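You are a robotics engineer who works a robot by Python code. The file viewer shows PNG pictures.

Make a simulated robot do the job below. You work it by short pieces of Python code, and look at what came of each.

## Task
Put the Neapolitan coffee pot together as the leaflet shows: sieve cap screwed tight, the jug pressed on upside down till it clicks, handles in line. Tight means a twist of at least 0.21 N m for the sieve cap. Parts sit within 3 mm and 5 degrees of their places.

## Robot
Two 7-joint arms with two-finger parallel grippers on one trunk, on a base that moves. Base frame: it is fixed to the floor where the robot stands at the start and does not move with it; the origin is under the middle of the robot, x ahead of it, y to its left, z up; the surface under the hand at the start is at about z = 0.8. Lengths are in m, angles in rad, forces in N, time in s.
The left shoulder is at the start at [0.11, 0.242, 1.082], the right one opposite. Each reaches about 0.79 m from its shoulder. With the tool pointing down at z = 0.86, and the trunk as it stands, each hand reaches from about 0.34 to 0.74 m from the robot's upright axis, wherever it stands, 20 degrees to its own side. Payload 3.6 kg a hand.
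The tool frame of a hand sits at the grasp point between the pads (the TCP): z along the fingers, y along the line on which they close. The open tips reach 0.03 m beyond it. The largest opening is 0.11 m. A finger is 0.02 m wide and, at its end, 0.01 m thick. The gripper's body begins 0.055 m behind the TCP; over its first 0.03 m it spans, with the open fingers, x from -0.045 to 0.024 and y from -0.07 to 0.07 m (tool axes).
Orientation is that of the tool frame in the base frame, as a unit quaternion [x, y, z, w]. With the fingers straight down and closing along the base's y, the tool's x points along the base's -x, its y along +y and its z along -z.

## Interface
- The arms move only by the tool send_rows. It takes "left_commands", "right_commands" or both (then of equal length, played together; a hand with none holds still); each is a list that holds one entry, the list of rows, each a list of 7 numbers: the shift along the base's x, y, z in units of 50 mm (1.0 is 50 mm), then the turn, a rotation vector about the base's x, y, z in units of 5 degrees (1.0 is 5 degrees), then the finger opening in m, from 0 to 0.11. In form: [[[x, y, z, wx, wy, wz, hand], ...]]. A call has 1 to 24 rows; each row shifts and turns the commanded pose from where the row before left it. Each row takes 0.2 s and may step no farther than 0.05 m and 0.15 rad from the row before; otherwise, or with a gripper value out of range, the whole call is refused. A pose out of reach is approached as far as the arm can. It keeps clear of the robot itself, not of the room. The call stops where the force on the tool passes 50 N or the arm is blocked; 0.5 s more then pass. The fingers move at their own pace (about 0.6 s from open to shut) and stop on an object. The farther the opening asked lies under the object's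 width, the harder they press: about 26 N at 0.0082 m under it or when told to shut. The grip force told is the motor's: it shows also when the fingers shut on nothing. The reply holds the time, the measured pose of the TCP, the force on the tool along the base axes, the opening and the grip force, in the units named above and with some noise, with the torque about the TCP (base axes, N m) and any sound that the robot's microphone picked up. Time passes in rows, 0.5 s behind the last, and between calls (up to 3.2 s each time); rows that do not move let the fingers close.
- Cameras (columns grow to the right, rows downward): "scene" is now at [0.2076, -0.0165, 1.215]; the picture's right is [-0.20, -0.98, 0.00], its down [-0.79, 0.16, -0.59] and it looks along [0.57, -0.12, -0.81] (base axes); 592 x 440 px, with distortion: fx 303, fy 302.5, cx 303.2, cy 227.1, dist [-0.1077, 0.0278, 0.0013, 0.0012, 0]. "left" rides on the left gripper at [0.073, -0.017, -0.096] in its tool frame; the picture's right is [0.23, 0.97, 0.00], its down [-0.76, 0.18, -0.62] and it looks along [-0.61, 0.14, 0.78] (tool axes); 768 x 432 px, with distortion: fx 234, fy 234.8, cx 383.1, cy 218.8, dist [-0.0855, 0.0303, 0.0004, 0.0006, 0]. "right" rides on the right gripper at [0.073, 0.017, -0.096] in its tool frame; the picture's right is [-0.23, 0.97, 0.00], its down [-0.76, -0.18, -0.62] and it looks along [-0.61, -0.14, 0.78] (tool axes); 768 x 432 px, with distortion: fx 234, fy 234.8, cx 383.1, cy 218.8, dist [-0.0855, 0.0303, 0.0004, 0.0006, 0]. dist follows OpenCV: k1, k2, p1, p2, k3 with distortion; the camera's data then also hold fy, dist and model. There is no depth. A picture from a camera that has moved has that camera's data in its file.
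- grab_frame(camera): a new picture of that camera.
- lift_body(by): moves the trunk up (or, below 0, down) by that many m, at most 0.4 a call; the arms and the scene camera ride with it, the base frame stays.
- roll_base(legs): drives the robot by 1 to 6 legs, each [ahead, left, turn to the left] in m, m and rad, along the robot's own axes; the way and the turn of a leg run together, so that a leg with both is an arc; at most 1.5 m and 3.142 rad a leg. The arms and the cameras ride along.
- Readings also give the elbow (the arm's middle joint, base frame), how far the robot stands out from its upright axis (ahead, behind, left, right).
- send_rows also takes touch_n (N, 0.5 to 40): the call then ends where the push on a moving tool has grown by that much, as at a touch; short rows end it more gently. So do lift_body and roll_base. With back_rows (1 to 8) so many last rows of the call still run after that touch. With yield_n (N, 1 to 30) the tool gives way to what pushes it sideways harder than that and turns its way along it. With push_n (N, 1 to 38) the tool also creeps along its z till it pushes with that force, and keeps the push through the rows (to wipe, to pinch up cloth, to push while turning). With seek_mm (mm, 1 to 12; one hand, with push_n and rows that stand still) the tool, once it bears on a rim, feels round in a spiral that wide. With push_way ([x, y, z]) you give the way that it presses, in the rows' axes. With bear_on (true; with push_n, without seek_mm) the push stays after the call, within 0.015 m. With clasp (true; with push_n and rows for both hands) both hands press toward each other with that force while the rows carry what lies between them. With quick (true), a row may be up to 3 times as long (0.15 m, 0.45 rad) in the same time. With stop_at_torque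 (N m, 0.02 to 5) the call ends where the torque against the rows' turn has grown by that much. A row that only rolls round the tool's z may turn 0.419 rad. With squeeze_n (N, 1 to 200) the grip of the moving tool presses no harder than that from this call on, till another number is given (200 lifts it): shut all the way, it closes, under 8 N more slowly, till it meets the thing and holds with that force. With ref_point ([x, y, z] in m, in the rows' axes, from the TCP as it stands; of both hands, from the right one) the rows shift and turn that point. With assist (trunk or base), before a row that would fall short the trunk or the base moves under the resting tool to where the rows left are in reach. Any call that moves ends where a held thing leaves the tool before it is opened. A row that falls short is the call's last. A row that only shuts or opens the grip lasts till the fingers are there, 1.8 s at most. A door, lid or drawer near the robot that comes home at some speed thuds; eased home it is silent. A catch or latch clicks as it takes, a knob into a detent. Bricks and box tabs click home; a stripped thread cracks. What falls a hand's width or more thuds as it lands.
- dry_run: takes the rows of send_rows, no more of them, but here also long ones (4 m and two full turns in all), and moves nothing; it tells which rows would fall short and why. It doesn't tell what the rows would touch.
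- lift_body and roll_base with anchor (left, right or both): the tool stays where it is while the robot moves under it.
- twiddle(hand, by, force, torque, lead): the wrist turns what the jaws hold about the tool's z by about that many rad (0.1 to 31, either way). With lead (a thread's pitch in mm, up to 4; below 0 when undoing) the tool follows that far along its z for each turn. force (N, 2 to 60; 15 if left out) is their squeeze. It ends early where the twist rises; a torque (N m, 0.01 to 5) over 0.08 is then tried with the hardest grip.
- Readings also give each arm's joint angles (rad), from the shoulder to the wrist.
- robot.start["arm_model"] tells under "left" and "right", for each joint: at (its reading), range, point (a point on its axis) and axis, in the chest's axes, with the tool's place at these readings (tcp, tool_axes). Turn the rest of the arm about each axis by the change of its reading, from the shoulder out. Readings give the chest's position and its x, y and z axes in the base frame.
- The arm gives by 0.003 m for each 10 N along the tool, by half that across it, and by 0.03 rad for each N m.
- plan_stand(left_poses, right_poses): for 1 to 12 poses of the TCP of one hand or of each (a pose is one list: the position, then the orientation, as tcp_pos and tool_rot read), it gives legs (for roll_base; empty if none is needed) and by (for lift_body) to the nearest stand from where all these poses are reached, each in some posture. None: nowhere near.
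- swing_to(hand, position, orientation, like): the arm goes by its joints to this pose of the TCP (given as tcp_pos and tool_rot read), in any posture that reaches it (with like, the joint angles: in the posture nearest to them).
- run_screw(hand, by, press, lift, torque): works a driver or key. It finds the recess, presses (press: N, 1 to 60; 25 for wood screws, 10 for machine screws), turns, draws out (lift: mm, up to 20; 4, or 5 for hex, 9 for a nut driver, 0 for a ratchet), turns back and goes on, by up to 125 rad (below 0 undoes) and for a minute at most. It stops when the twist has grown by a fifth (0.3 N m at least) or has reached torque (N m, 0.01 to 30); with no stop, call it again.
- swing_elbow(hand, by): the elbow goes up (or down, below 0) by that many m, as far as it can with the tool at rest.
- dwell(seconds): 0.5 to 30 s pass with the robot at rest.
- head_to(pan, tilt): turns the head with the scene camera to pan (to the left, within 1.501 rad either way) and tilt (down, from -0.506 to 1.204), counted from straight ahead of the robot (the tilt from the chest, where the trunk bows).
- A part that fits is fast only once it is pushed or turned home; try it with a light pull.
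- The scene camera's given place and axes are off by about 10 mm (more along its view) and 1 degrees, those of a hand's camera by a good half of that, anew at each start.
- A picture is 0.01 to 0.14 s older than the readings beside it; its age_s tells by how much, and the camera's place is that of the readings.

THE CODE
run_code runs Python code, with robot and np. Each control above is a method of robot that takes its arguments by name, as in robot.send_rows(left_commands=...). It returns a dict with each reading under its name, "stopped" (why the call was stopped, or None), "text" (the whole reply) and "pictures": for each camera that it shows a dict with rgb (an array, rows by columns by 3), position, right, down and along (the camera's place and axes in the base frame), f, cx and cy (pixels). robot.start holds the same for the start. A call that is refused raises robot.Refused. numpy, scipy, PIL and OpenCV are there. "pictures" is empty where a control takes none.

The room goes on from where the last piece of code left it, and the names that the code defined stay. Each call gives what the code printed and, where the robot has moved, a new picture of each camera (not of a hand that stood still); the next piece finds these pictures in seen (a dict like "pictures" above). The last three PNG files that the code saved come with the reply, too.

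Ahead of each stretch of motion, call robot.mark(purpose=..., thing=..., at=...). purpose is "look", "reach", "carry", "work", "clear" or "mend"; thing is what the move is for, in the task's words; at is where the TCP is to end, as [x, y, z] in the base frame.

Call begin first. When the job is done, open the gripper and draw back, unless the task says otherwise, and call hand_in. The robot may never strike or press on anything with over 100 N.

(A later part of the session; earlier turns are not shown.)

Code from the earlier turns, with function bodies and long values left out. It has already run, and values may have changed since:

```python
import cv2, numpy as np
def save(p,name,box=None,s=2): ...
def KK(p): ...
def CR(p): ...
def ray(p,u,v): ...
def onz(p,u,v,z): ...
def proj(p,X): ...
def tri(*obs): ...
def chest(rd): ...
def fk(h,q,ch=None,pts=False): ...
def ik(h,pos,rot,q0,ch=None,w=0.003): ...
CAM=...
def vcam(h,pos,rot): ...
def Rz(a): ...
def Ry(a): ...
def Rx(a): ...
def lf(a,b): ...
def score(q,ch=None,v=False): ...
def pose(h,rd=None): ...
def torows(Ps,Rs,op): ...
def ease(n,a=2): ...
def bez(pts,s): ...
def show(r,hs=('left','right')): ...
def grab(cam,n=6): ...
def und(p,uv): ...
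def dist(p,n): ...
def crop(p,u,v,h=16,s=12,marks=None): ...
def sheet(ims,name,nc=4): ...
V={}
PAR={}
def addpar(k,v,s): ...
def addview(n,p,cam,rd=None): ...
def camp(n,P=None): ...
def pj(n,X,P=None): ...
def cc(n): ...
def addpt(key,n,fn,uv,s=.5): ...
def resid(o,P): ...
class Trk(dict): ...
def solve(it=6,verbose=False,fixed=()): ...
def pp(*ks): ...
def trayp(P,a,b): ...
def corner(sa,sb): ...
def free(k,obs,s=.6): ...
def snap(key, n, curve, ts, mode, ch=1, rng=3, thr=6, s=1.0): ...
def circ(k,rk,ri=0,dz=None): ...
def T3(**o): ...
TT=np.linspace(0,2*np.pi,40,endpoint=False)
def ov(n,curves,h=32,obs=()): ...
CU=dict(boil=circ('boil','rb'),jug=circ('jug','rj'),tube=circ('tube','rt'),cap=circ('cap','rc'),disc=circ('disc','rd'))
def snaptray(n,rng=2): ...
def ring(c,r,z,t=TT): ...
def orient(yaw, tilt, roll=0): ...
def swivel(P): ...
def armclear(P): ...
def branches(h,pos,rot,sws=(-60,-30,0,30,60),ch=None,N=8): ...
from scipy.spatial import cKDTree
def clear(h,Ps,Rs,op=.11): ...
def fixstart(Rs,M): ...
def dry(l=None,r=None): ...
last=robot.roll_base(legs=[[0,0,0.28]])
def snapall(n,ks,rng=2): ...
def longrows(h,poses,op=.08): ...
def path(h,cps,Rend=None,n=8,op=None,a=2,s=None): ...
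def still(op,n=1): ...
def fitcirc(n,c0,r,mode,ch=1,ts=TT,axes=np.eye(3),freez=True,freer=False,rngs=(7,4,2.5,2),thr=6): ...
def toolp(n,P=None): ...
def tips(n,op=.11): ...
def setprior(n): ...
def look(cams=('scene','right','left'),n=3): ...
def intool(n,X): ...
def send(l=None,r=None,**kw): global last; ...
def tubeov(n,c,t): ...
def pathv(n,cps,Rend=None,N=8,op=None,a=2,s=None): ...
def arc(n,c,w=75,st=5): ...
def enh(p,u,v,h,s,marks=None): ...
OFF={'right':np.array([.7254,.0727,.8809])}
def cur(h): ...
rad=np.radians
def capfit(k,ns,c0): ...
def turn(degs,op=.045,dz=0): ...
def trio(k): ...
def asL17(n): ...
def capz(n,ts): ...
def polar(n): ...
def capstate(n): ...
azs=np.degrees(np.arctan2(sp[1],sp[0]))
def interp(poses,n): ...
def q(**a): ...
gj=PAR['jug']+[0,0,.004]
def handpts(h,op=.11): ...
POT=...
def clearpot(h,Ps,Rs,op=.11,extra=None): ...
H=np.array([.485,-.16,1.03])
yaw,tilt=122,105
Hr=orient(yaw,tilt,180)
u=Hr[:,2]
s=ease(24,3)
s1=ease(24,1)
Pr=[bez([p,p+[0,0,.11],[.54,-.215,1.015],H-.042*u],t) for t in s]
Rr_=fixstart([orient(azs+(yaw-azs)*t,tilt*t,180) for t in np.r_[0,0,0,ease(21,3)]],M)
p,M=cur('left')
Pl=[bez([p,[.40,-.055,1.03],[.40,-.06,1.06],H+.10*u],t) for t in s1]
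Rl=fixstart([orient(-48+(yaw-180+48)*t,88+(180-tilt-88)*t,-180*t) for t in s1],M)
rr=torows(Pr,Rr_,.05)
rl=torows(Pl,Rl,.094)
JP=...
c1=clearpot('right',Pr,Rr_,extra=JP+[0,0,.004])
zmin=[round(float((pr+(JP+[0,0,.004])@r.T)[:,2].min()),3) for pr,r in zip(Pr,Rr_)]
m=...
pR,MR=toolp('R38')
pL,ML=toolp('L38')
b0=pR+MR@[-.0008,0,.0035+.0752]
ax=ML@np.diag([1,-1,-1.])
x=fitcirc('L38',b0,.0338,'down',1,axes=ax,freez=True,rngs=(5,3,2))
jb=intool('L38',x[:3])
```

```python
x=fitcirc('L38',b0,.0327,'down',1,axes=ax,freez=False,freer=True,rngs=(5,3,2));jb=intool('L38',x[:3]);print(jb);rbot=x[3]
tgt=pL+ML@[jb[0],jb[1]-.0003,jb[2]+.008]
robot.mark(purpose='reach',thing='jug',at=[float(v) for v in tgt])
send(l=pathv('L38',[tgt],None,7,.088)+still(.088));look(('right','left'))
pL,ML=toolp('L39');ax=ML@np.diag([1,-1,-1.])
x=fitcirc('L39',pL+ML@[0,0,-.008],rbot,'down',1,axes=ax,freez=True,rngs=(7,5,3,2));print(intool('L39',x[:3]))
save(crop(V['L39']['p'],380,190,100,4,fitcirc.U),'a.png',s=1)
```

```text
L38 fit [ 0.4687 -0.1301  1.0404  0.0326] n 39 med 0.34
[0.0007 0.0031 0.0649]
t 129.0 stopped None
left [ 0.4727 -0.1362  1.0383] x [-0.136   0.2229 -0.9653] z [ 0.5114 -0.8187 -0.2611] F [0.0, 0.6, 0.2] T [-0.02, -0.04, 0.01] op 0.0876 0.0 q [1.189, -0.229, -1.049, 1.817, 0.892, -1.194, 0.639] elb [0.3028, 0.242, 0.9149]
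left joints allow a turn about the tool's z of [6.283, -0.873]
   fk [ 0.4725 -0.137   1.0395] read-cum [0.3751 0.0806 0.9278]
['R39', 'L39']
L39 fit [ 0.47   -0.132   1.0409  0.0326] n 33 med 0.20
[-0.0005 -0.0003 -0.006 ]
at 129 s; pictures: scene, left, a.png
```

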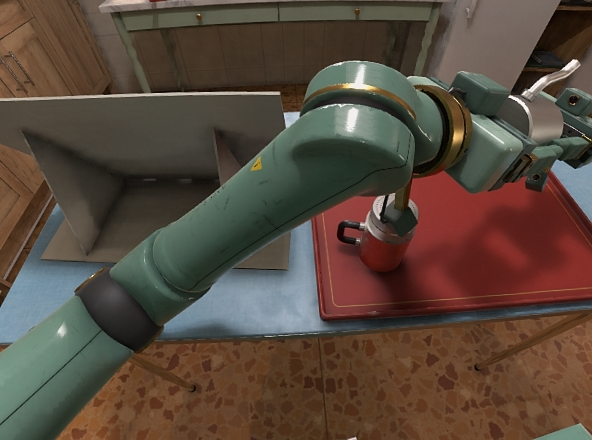

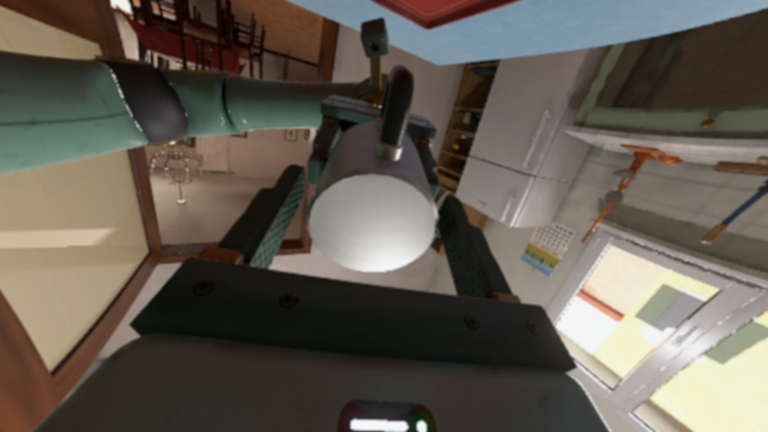

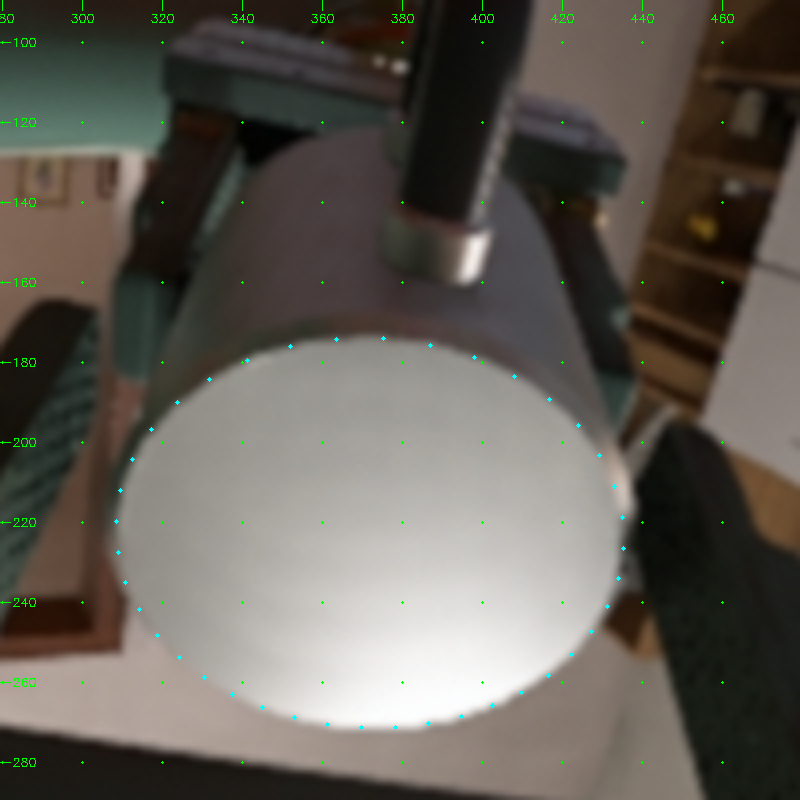

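```python
send(l=still(.045),squeeze_n=200)
if .064<last['left_opening']<.07 and last['left_gripper_force']>20:
    send(r=still(.094));print(last['left_force']);look()
    pL,ML=toolp('L40');ax=ML@np.diag([1,-1,-1.])
    x=fitcirc('L40',pL+ML@[0,0,-.006],rbot,'down',1,ts=np.radians(np.r_[-60:61:5,115:246:5]),axes=ax,freez=True,rngs=(7,5,3,2));jb=intool('L40',x[:3]);print(jb)
for n,uv in[('R6',(146,66)),('R7',(82,59)),('R9',(315,112)),('R14',(308,120)),('R15',(295,139))]:
    d=onz(cc(n),*uv,.862)-PAR['A'];print(n,d,np.degrees(np.arctan2(d[1],d[0])))
sheet([crop(V['S16']['p'],362,236,30,12),crop(V['S40']['p'],362,236,30,12),crop(V['R7']['p'],110,70,45,8),crop(V['R14']['p'],328,122,30,12)],'a.png',2)
```

```text
t 129.5 stopped None
left [ 0.4716 -0.1373  1.0381] x [-0.1378  0.2226 -0.9651] z [ 0.5095 -0.8197 -0.2617] F [-0.6, -0.3, 0.2] T [0.04, 0.01, -0.07] op 0.0675 26.2 q [1.189, -0.229, -1.051, 1.819, 0.894, -1.196, 0.641] elb [0.3017, 0.2414, 0.917]
left_mean force [-0.07, -0.27, 0.31]
right_mean force [0.13, -0.21, -1.29]
left joints allow a turn about the tool's z of [6.283, -0.873]
   fk [ 0.4715 -0.1375  1.0389] read-cum [0.374  0.0795 0.9276]
t 130.2 stopped None
right [ 0.5075 -0.1946  1.0192] x [-0.139   0.2173 -0.9662] z [-0.5069  0.8225  0.2579] F [0.2, 0.5, -0.3] T [-0.02, -0.01, 0.04] op 0.0936 0.1 q [1.129, 1.314, -1.065, 1.559, -0.607, 2.053, 0.73] elb [0.3416, -0.46, 1.0268]
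left_mean force [-0.33, -0.18, 0.21]
right_mean force [0.13, -0.12, -0.01]
right joints allow a turn about the tool's z of [2.443, -4.189]
   fk [ 0.5068 -0.195   1.0204] read-cum [0.7258 0.0718 0.8837]
[-0.7, 0.0, -0.6]
['S40', 'R40', 'L40']
L40 fit [ 0.4699 -0.1317  1.0413  0.0326] n 44 med 0.18
[-0.0008  0.0006 -0.0063]
R6 [ 0.0121  0.0632 -0.0181] 79.15591857373266
R7 [ 0.0124  0.0616 -0.0181] 78.58991470447043
R9 [ 0.0121  0.0641 -0.0181] 79.34723170764062
R14 [ 0.0124  0.0635 -0.0181] 78.94614960182645
R15 [ 0.0113  0.0627 -0.0181] 79.78937227477438
at 130 s; pictures: scene, right, left, a.png
```

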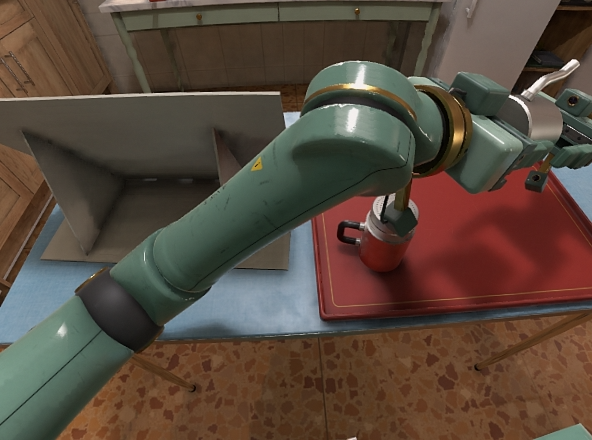

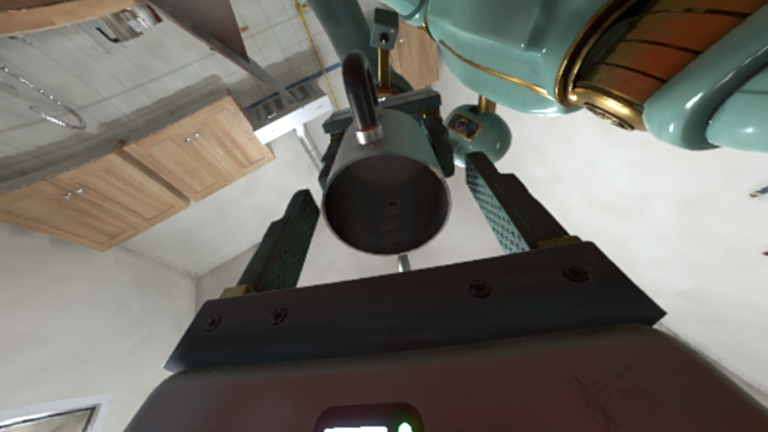

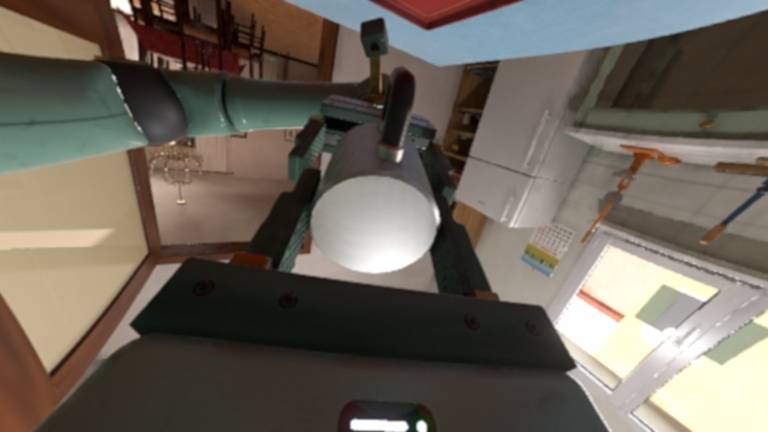

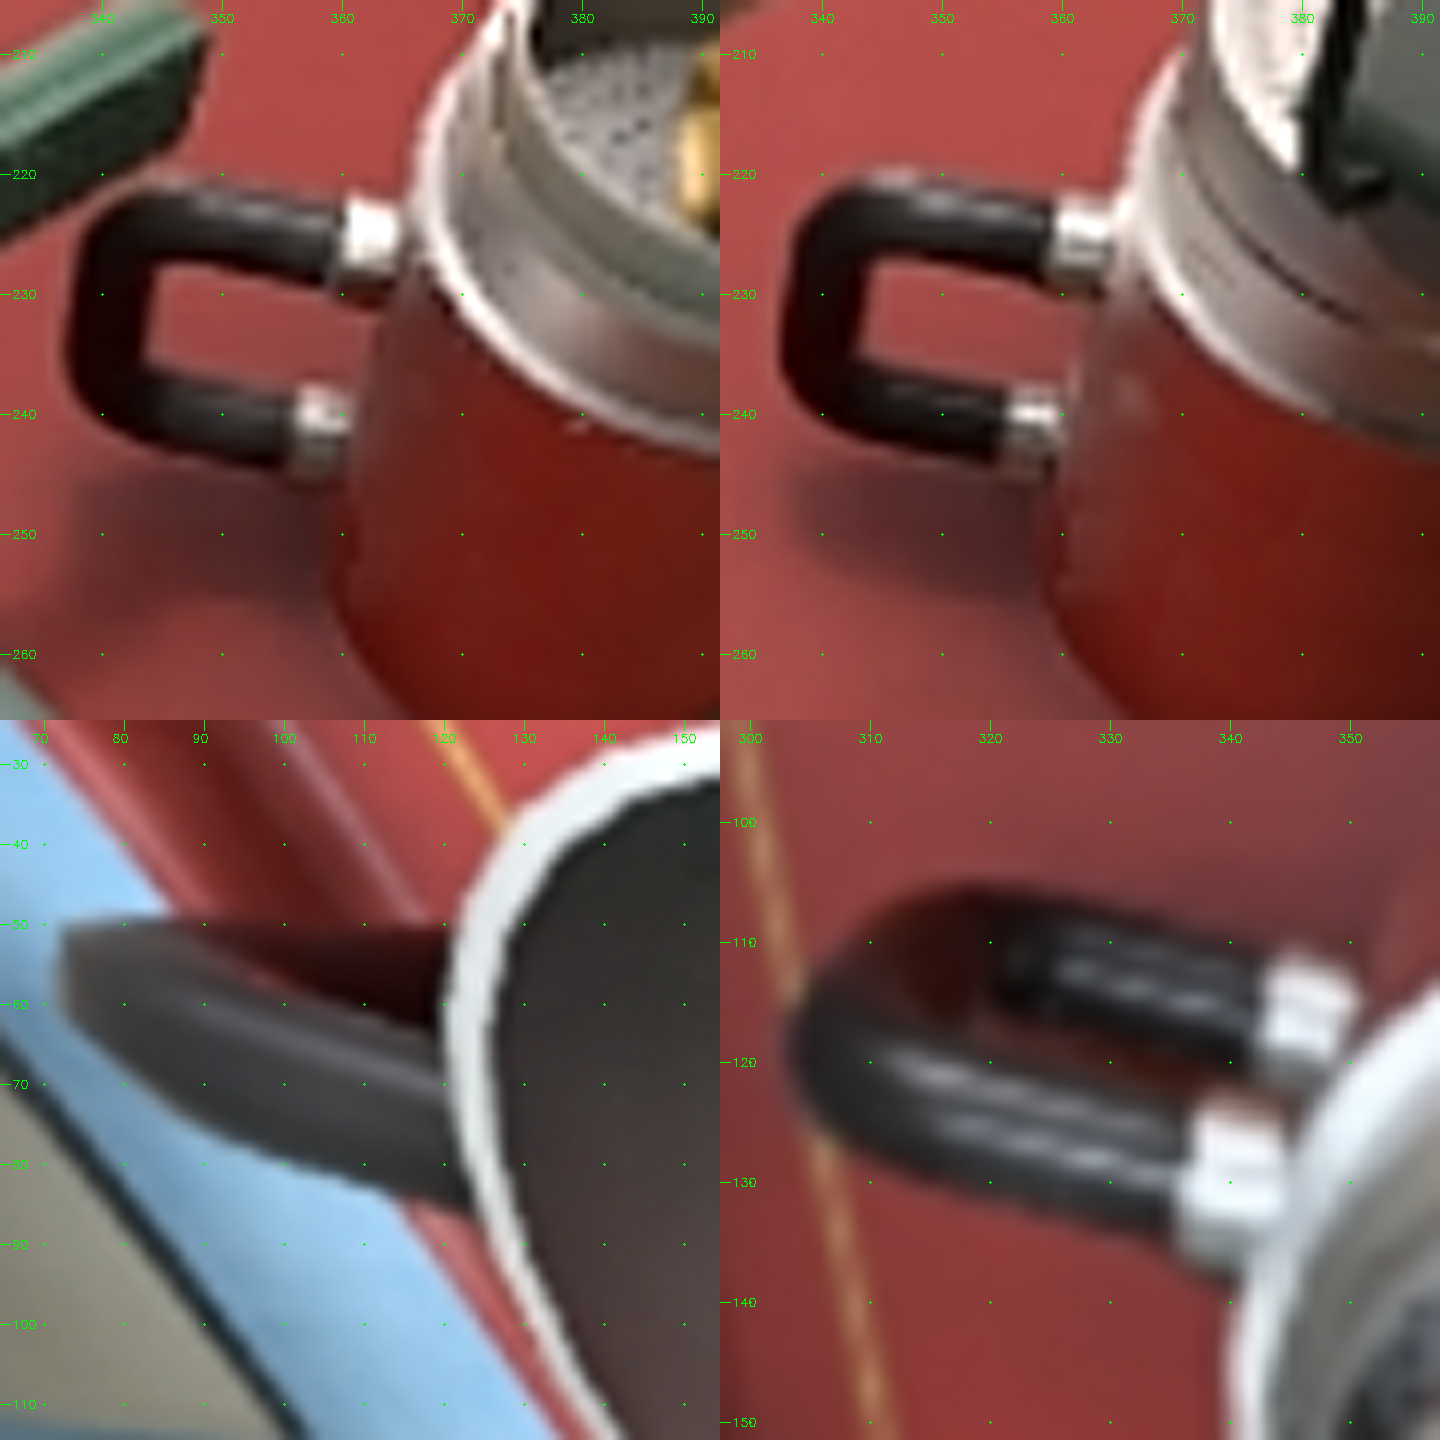

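```python
OFF['left']=np.array([.3748,.080,.927])
Fl=orient(-101,0,-180);Txy=PAR['T3'][:2].copy()
pre=np.r_[Txy,.9895]-Fl@[jb[0],jb[1],0]
p,M=cur('right');sr=np.r_[ease(13,2),[1]*11];sr2=np.r_[0,0,0,0,ease(10,2),[1]*10]
Pr=[bez([p,p-.07*u,[.565,-.275,.98]],t) for t in sr];Rr_=fixstart([orient(122-7*t,105-27*t,180) for t in sr2],M)
p,M=cur('left');sl=np.r_[0,0,0,0,0,ease(19,3)];sl2=np.r_[0,0,0,0,0,ease(16,3),1,1,1]
Pl=[bez([p,[.468,-.11,1.04],np.r_[pre[:2],1.04],np.r_[pre[:2],1.03],pre],t) for t in sl];Rl=fixstart([orient(-58-43*t,75*(1-t),-180) for t in sl2],M)
JL=JP*[1,1,-1]+[0,0,.069]
print('leaf',clear('left',Pl,Rl,.068));print('pot',clearpot('left',Pl,Rl,.068),clearpot('left',Pl,Rl,extra=JL))
print('jug-right',[round(float(cKDTree(pl+JL@rl_.T).query(pr+handpts('right',.094)@rr_.T)[0].min()),3) for pr,rr_,pl,rl_ in zip(Pr,Rr_,Pl,Rl)])
rr=torows(Pr,Rr_,.094);rl=torows(Pl,Rl,.045);dry(l=rl,r=rr)
```

```text
leaf [0.065 0.065 0.065 0.065 0.065 0.065 0.063 0.059 0.058 0.06  0.063 0.07  0.059 0.05  0.042 0.04  0.043 0.051 0.059 0.064 0.066 0.064 0.059 0.056 0.054]
pot [0.071 0.071 0.071 0.071 0.071 0.071 0.074 0.08  0.09  0.103 0.107 0.103 0.099 0.095 0.092 0.089 0.086 0.082 0.078 0.073 0.068 0.06  0.054 0.049 0.047] [0.064 0.064 0.064 0.064 0.064 0.064 0.063 0.06  0.058 0.052 0.042 0.036 0.036 0.037 0.039 0.04  0.041 0.038 0.036 0.033 0.028 0.021 0.015 0.01  0.008]
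jug-right [0.013, 0.013, 0.013, 0.014, 0.015, 0.022, 0.031, 0.042, 0.055, 0.07, 0.083, 0.093, 0.096, 0.098, 0.1, 0.104, 0.111, 0.119, 0.129, 0.138, 0.145, 0.149, 0.15, 0.152, 0.152]
max step 0.008288678199877081 0.1158722842131467
max step 0.011891594386763123 0.06075754568383487
every row is in reach
at 130 s; pictures: scene
```

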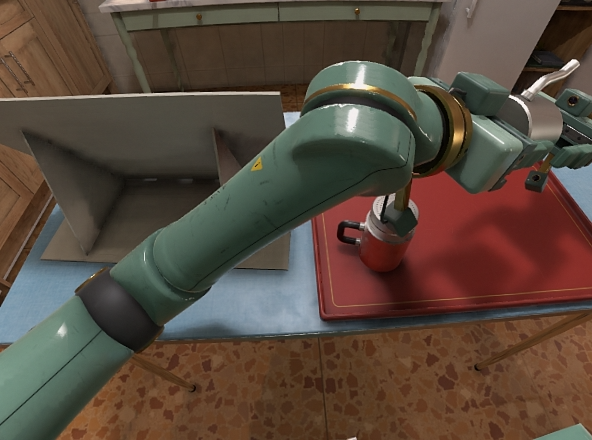

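```python
robot.mark(purpose='carry',thing='jug',at=[float(pre[0]),float(pre[1]),.953])
send(l=rl,r=rr);look()
sheet([crop(V['L41']['p'],380,150,90,4),crop(V['S41']['p'],390,205,72,5)],'a.png',2)
```

```text
t 135.3 stopped None
left [ 0.4654 -0.059   0.9882] x [ 0.1942  0.981  -0.0044] z [-0.0018 -0.0041 -1.    ] F [-0.2, -0.3, 0.0] T [-0.05, 0.0, -0.01] op 0.0676 25.8 q [1.927, -0.405, -1.328, 1.096, 2.367, -2.243, 0.267] elb [0.3414, 0.1943, 1.1165]
right [ 0.565  -0.2763  0.979 ] x [ 0.0868 -0.1936 -0.9772] z [-0.4139  0.8852 -0.2122] F [0.5, -0.2, -0.6] T [0.01, -0.01, 0.02] op 0.0936 0.0 q [1.292, 1.286, -1.04, 1.173, -1.26, 2.365, 0.579] elb [0.3551, -0.4522, 1.036]
left joints allow a turn about the tool's z of [3.316, -3.142]
right joints allow a turn about the tool's z of [2.443, -3.491]
   fk [ 0.4648 -0.0605  0.9901] read-cum [0.3759 0.0808 0.9257]
   fk [ 0.5648 -0.2763  0.9812] read-cum [0.7248 0.0707 0.8826]
['S41', 'R41', 'L41']
at 135 s; pictures: scene, right, left, a.png
```

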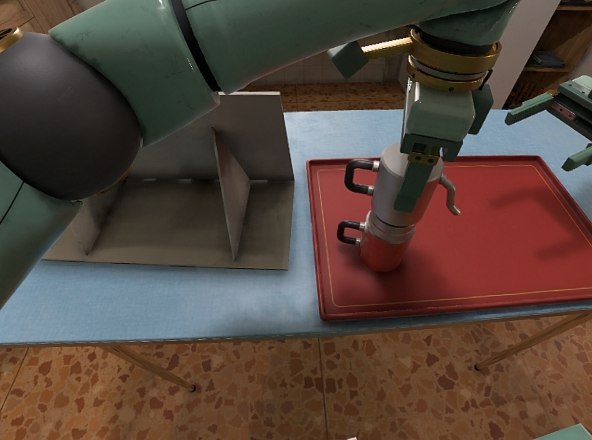

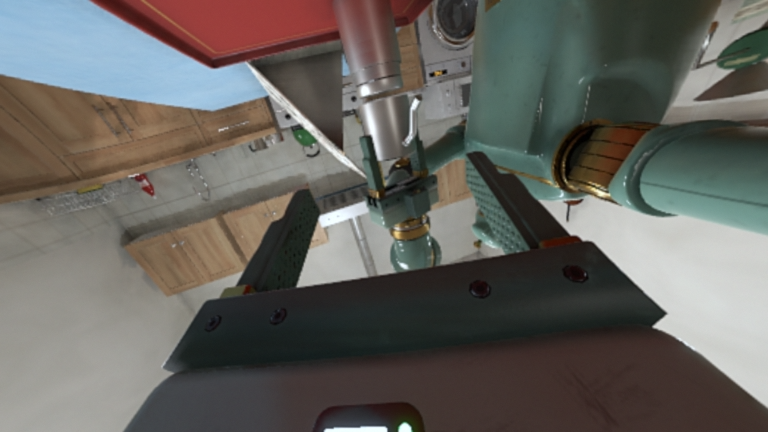

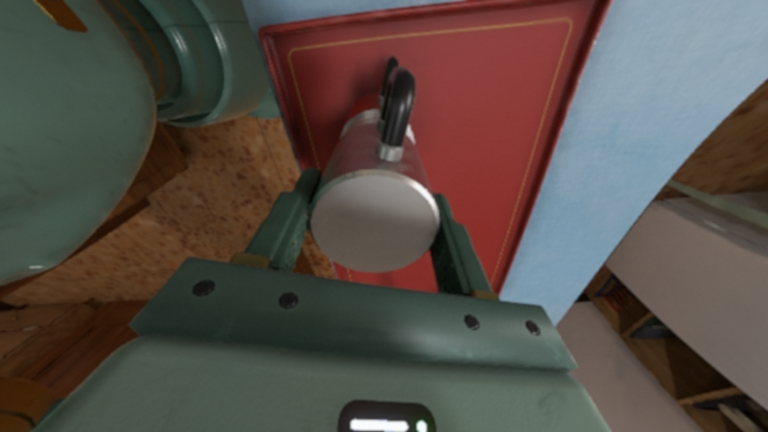

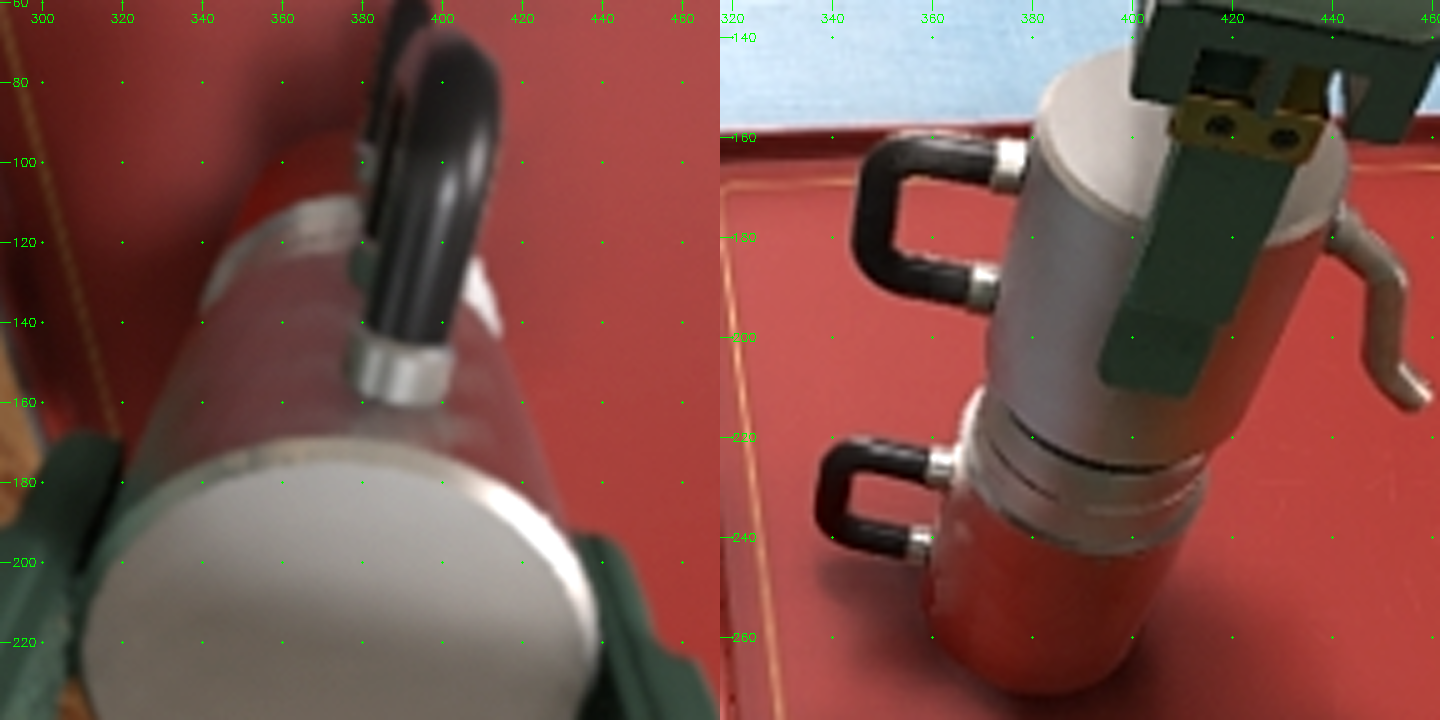

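```python
addpar('T4',PAR['T3'],[.002,.002,.0002]);CU['fl4']=circ('T4','rfl',0,1)
addpar('jr',[.4647,-.0607,.92],.01);addpar('rjo',[.034],.0002);CU['jr']=circ('jr','rjo')
addpar('jt',[.4647,-.0607,.9955],.01);addpar('rjt',[.0326],.0002);CU['jt']=circ('jt','rjt')
for it in range(4):
    for n in('S41','R41','L41'): snaptray(n)
    snap('fl','S41',CU['fl4'],arc('S41',PAR['T4'],70,4),'down',[-.5,1,0],2,2);snap('fl','L41',CU['fl4'],rad(np.r_[20:46:3,95:150:3]),'down',[-.5,1,0],2,2)
    snap('jr','S41',CU['jr'],arc('S41',PAR['T4'],35,3),'down',1,2,5);snap('jr','L41',CU['jr'],rad(np.r_[32:52:3,100:145:3]),'up',[-.5,1,0],2,2)
    snap('jt','L41',CU['jt'],rad(np.r_[35:145:5,205:325:5]),'down',[0,0,1],3,4)
    solve(2)
solve(1,['S41','L41','R41']);pp('T4','jr','jt');print(PAR['jr']-PAR['T4'],toolp('L41')[0],intool('L41',PAR['jr']),intool('L41',PAR['jt']))
def hline(c,az,z0,z1):
    d=np.array([np.cos(rad(az)),np.sin(rad(az)),0]);P=[(r,z0) for r in np.arange(.036,.062,.004)]+[(.066,z) for z in np.linspace(z0+.005,z1-.005,6)]+[(r,z1) for r in np.arange(.036,.062,.004)]
    return np.array([np.r_[c[:2],z]+r*d for r,z in P])
X=np.vstack([hline(PAR['T4'],78.5,.8215,.8625),hline(PAR['jr'],78.5,PAR['jr'][2]+.0175,PAR['jr'][2]+.0585)])
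sheet([crop(V['L41']['p'],390,105,60,6,pj('L41',X)),crop(V['S41']['p'],380,205,60,6,pj('S41',np.vstack([X,CU['jr'](PAR,arc('S41',PAR['T4'],90,10))]))),crop(V['R41']['p'],380,85,40,9),crop(V['R41']['p'],380,85,40,9,pj('R41',np.vstack([CU['jr'](PAR,arc('R41',PAR['T4'],90,10)),CU['fl4'](PAR,arc('R41',PAR['T4'],90,10)),ring(PAR['T4'],.0304,.912,arc('R41',PAR['T4'],90,30))])))],'a.png',2)
```

```text
{(('s', 0), 'S41'): 0.13, (('s', 1), 'S41'): 0.21, (('s', 2), 'S41'): 0.04, (('s', 3), 'S41'): 0.13, (('s', 0), 'R41'): 0.08, (('s', 1), 'R41'): 0.09, (('s', 3), 'R41'): 0.17, (('s', 0), 'L41'): 0.25, (('s', 1), 'L41'): 0.11, (('s', 3), 'L41'): 0.22, ('fl', 'S41'): 0.85, ('fl', 'L41'): 0.43, ('jr', 'S41'): 0.24, ('jr', 'L41'): 0.6, ('jt', 'L41'): 0.54}
T4 [ 0.4648 -0.06    0.909 ] +- [0.0004 0.0004 0.0002]
jr [ 0.4641 -0.06    0.9216] +- [0.0005 0.0005 0.0009]
jt [ 0.4651 -0.0596  0.9957] +- [0.0005 0.0007 0.0009]
[-0.0007 -0.0001  0.0126] [ 0.4648 -0.059   0.989 ] [-0.0008 -0.0004  0.0674] [-0.0006  0.0004 -0.0067]
at 135 s; pictures: a.png
```

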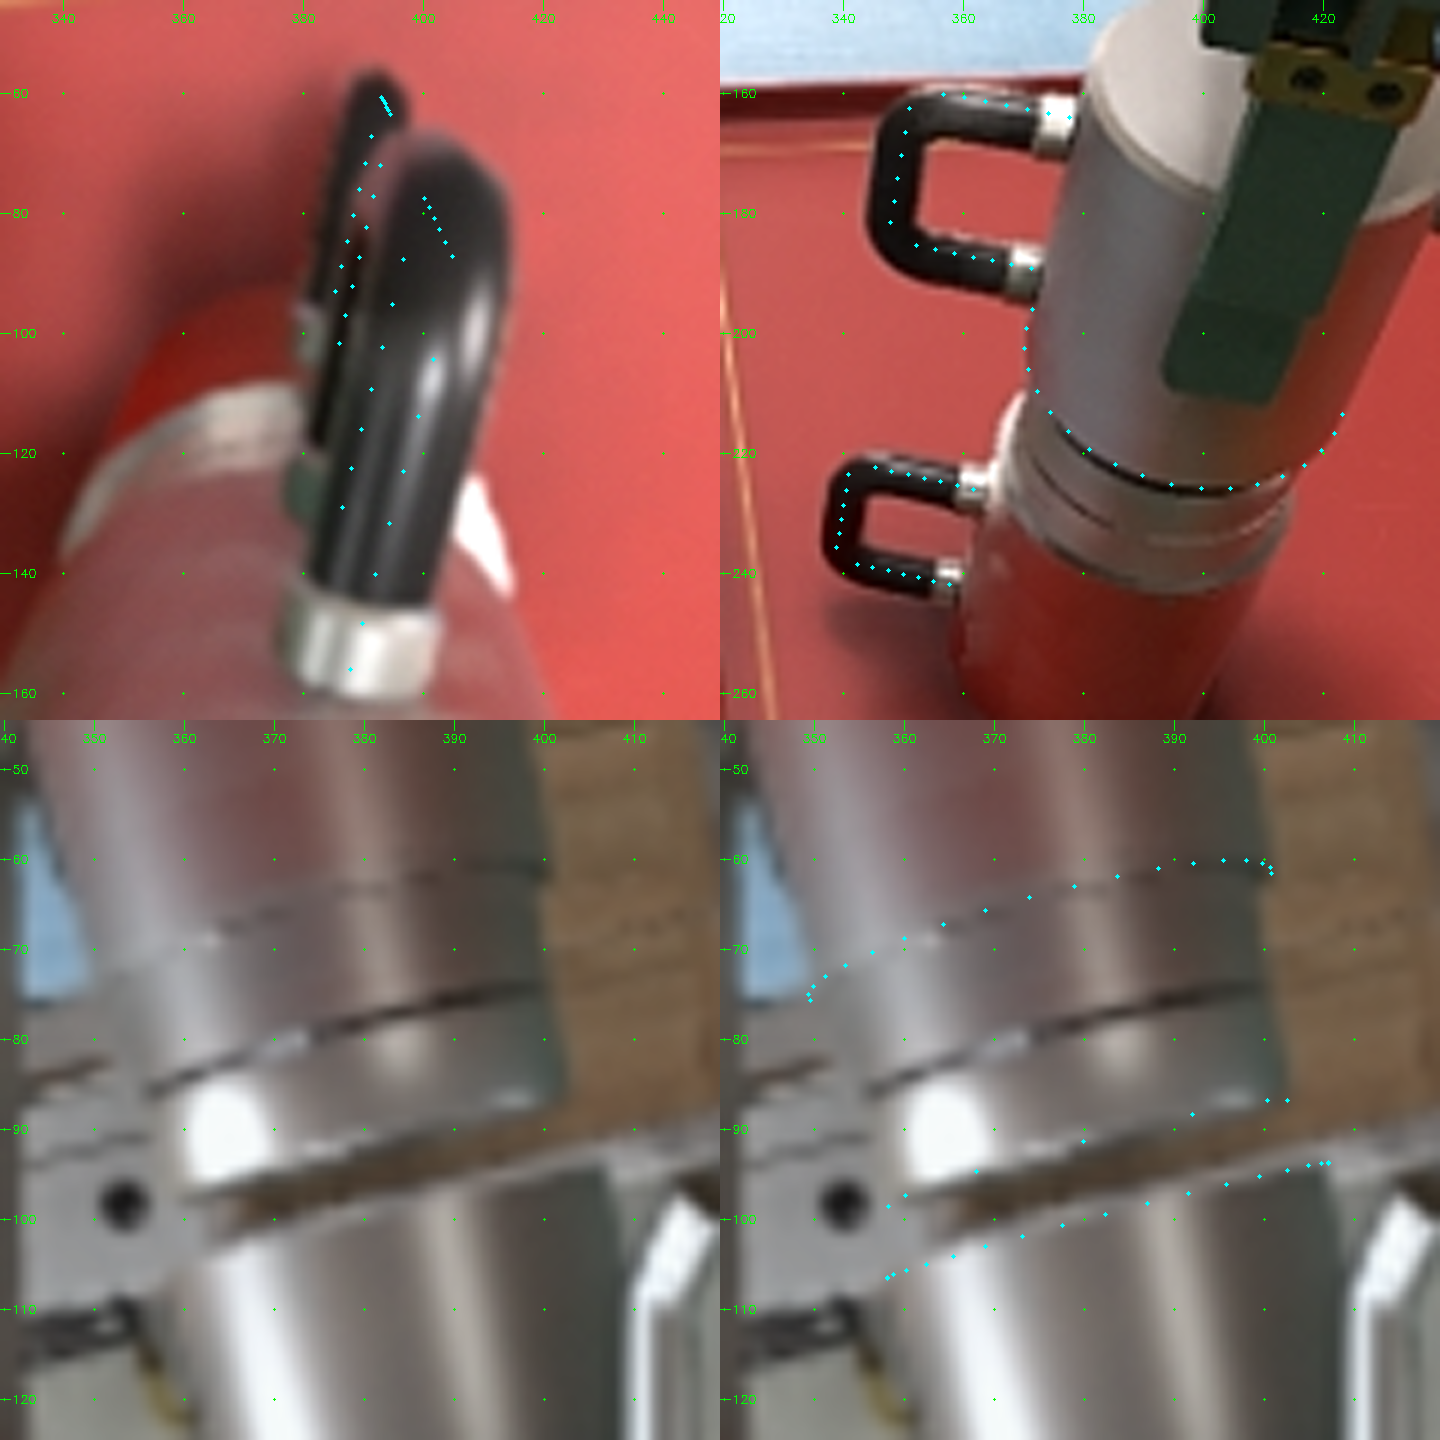

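```python
send(l=[[.011,0,-.07,0,0,0,.045]]+[[0,0,-.08,0,0,0,.045]]*6+[[0,0,-.05,0,0,0,.045]]*7,touch_n=6)
look()
def side(k): sheet([crop(V['R%d'%k]['p'],378,70,40,9),crop(V['S%d'%k]['p'],385,220,60,6)],'a.png',2)
side(42);print(toolp('L42')[0])
```

```text
t 137.4 stopped stopped in row 8 (left hand): the force on the tool changed by as much as was asked; the commanded pose now lies on the row's line, as far along as the tool got
left [ 0.4649 -0.0602  0.9678] x [ 0.1957  0.9807 -0.001 ] z [ 0.0041 -0.0018 -1.    ] F [-0.3, 0.1, 0.5] T [-0.04, -0.01, -0.01] op 0.0676 26.1 q [1.876, -0.398, -1.351, 1.124, 2.306, -2.208, 0.255] elb [0.3424, 0.1982, 1.1033]
left joints allow a turn about the tool's z of [3.316, -3.142]
stopped in row 8 (left hand) the force on the tool changed by as much as was asked; the commanded pose now lies on the row's line, as far along as the tool got
   fk [ 0.4646 -0.0606  0.9684] read-cum [0.3748 0.0796 0.9503]
['S42', 'R42', 'L42']
[ 0.4649 -0.0597  0.968 ]
at 137 s; pictures: scene, left, a.png
```

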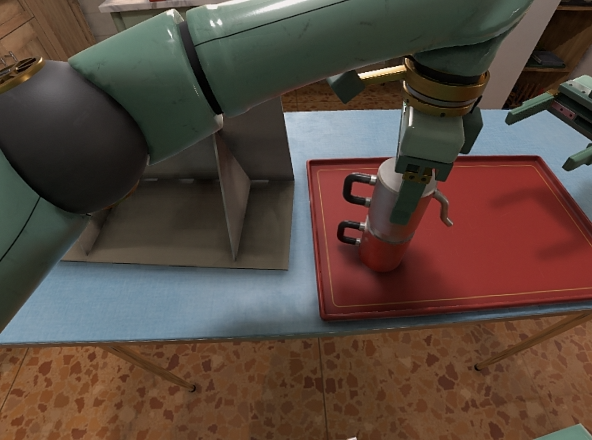

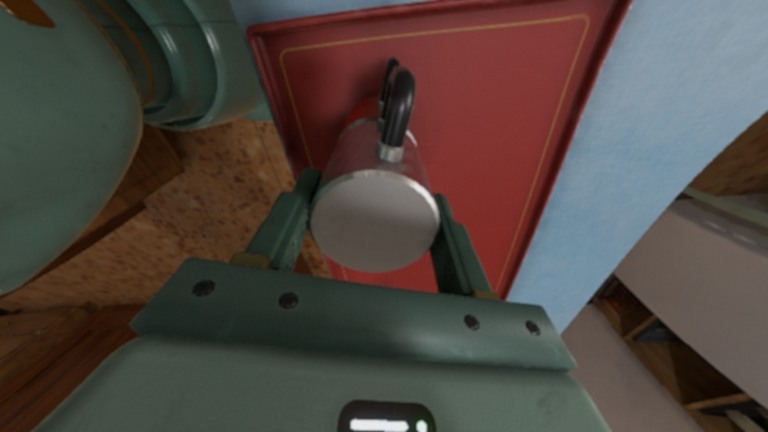

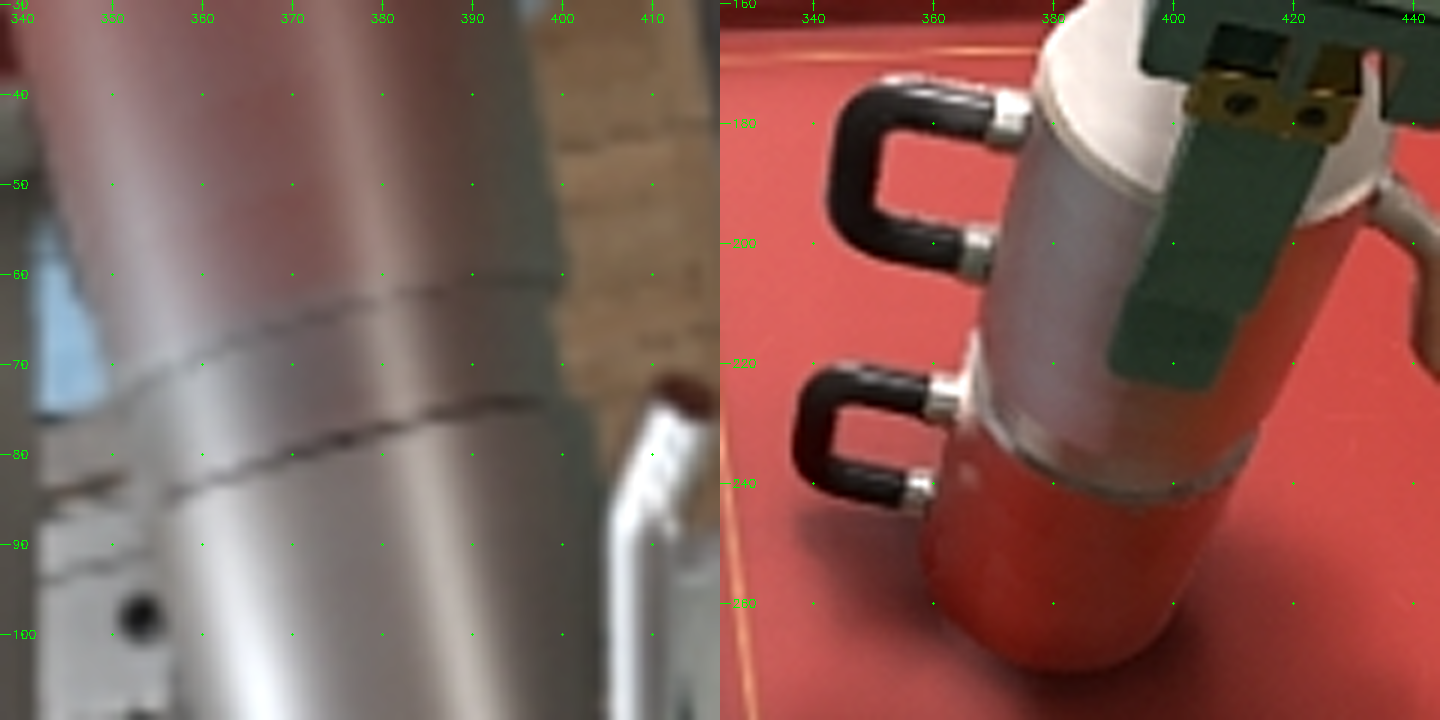

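```python
robot.mark(purpose='work',thing='jug',at=[.465,-.06,.951])
send(l=still(.045,8),push_n=10)
look();side(43);print(toolp('L43')[0])
```

```text
t 139.4 stopped None
left [ 0.4636 -0.0605  0.9515] x [0.1957 0.9807 0.0006] z [ 0.0056 -0.0006 -1.    ] F [1.6, -2.1, 10.0] T [0.03, -0.02, -0.04] op 0.0676 26.3 q [1.84, -0.394, -1.367, 1.141, 2.262, -2.183, 0.246] elb [0.3444, 0.1993, 1.0893]
left_mean force [0.6, -0.44, 4.0]
right_mean force [0.04, -0.14, -0.25]
left joints allow a turn about the tool's z of [3.316, -3.142]
heard snap
   fk [ 0.464  -0.0611  0.9532] read-cum [0.3735 0.0793 0.934 ]
['S43', 'R43', 'L43']
[ 0.4637 -0.0608  0.9519]
at 139 s; pictures: scene, left, a.png
```

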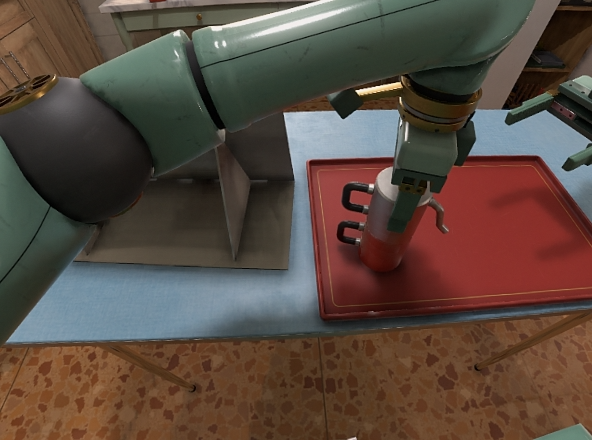

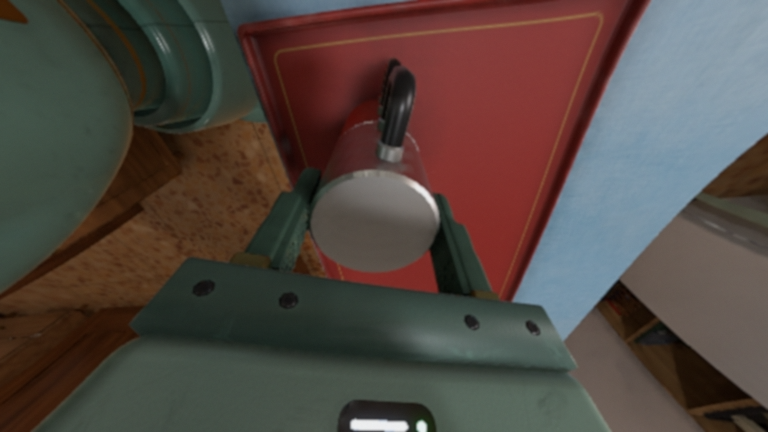

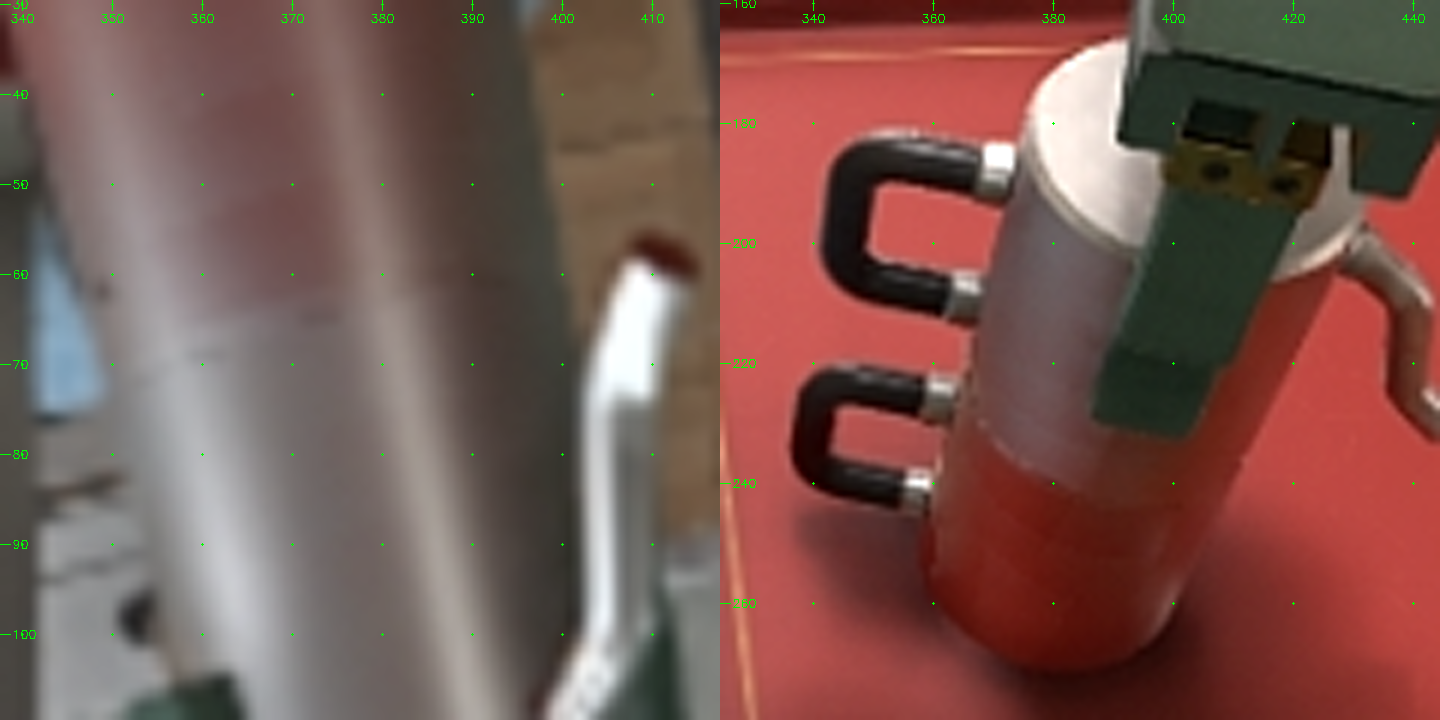

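```python
send(l=[[0,0,.04,0,0,0,.045]]*3+still(.045,4))
look();print(toolp('L44')[0])
for k in(42,43,44): pass
V['R44']['p']['rgb']=grab('right',8)['rgb']
sheet([crop(V['R%d'%k]['p'],374,66,32,8) for k in(42,43,44)]+[crop(V['S%d'%k]['p'],385,232,32,8) for k in(42,43,44)],'a.png',3)
```

```text
t 141.4 stopped None
left [ 0.4641 -0.0612  0.9531] x [ 0.1957  0.9807 -0.001 ] z [ 0.0041 -0.0018 -1.    ] F [0.2, -0.4, -0.1] T [-0.01, -0.01, 0.01] op 0.0676 25.8 q [1.845, -0.396, -1.365, 1.138, 2.269, -2.185, 0.248] elb [0.3451, 0.2019, 1.0913]
left_mean force [0.04, -0.18, -0.1]
right_mean force [0.19, -0.23, 0.06]
left joints allow a turn about the tool's z of [3.316, -3.142]
   fk [ 0.464  -0.0619  0.9549] read-cum [0.374  0.0786 0.9296]
['S44', 'R44', 'L44']
[ 0.4638 -0.0612  0.9534]
at 141 s; pictures: scene, a.png
```

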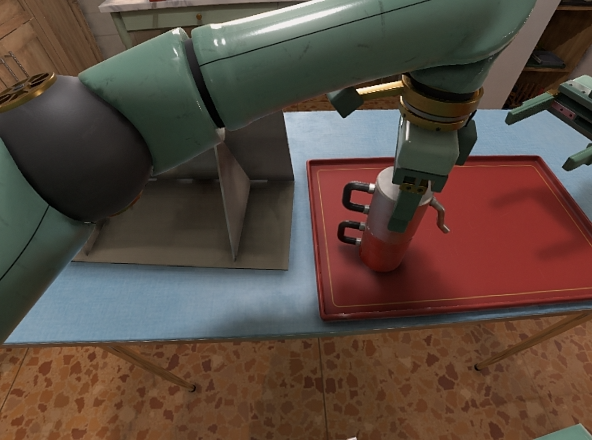

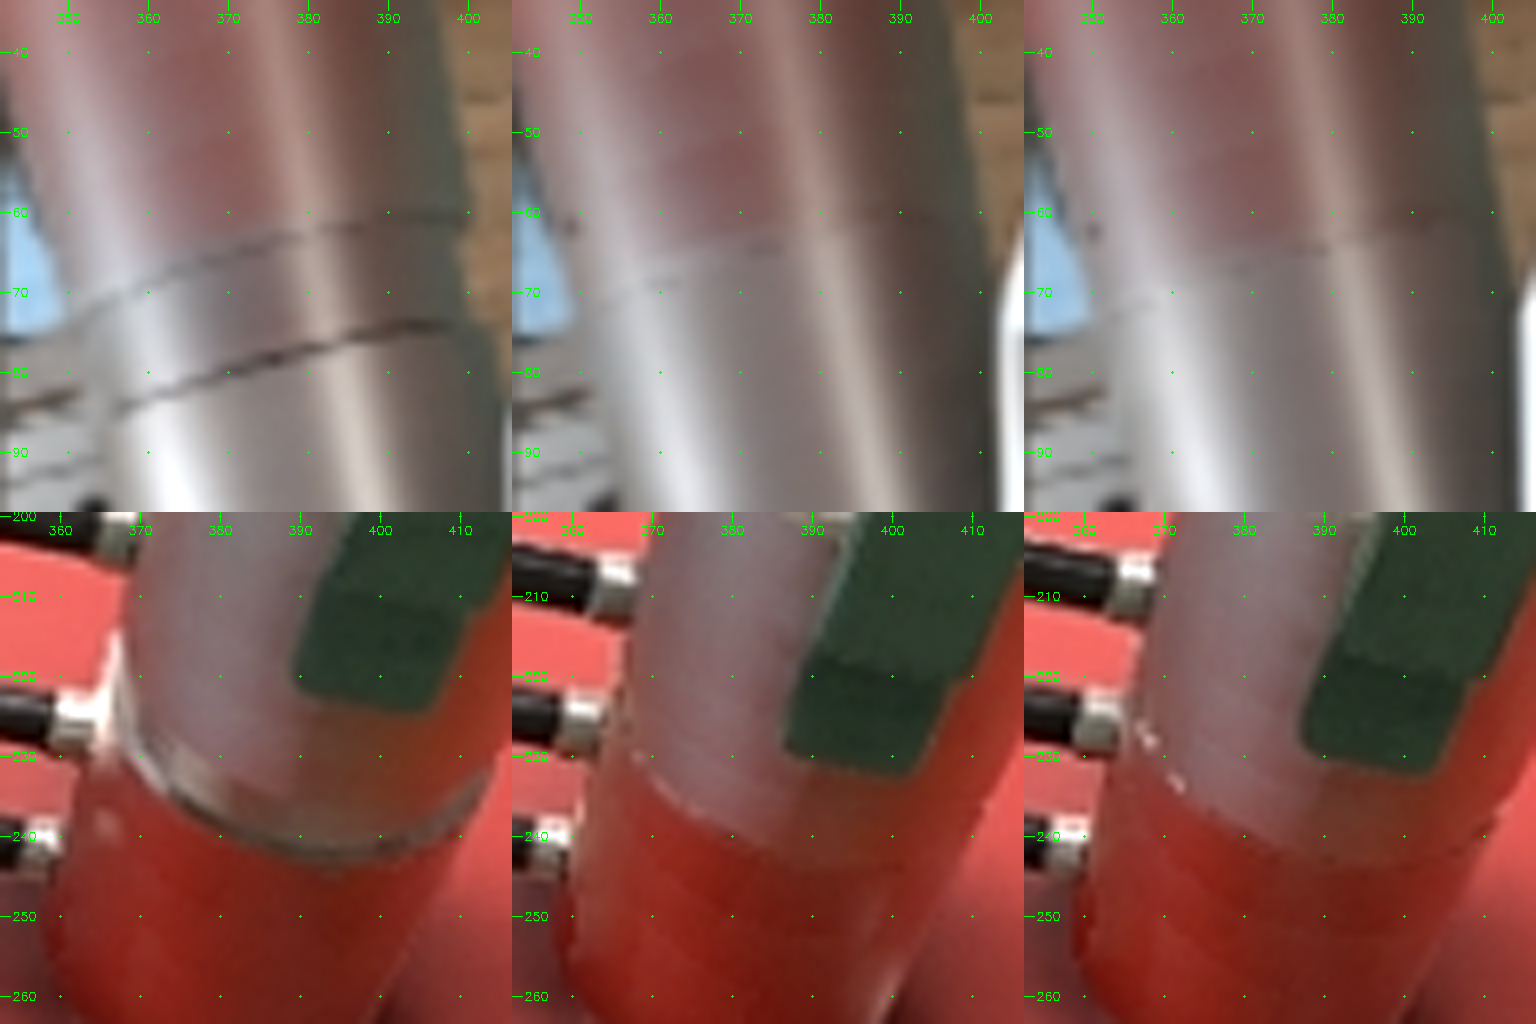

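```python
send(l=[[0,0,.032,0,0,0,.045]]+still(.045,4))
look(n=6);print(toolp('L45')[0])
sheet([crop(V['R%d'%k]['p'],374,66,32,8) for k in(43,44,45)]+[crop(V['S%d'%k]['p'],385,242,32,8) for k in(43,44,45)],'a.png',3)
```

```text
t 142.5 stopped None
left [ 0.4655 -0.0598  0.9554] x [ 0.1957  0.9807 -0.001 ] z [ 0.0041 -0.0018 -1.    ] F [-0.4, -1.0, 0.8] T [0.01, 0.02, 0.02] op 0.0676 26.4 q [1.848, -0.394, -1.365, 1.136, 2.272, -2.189, 0.246] elb [0.3454, 0.1975, 1.0952]
left_mean force [0.09, -0.04, 0.21]
right_mean force [0.13, 0.05, -0.17]
left joints allow a turn about the tool's z of [3.316, -3.142]
   fk [ 0.4652 -0.0602  0.9558] read-cum [0.3754 0.08   0.9303]
['S45', 'R45', 'L45']
[ 0.4656 -0.0597  0.9555]
at 143 s; pictures: scene, a.png
```

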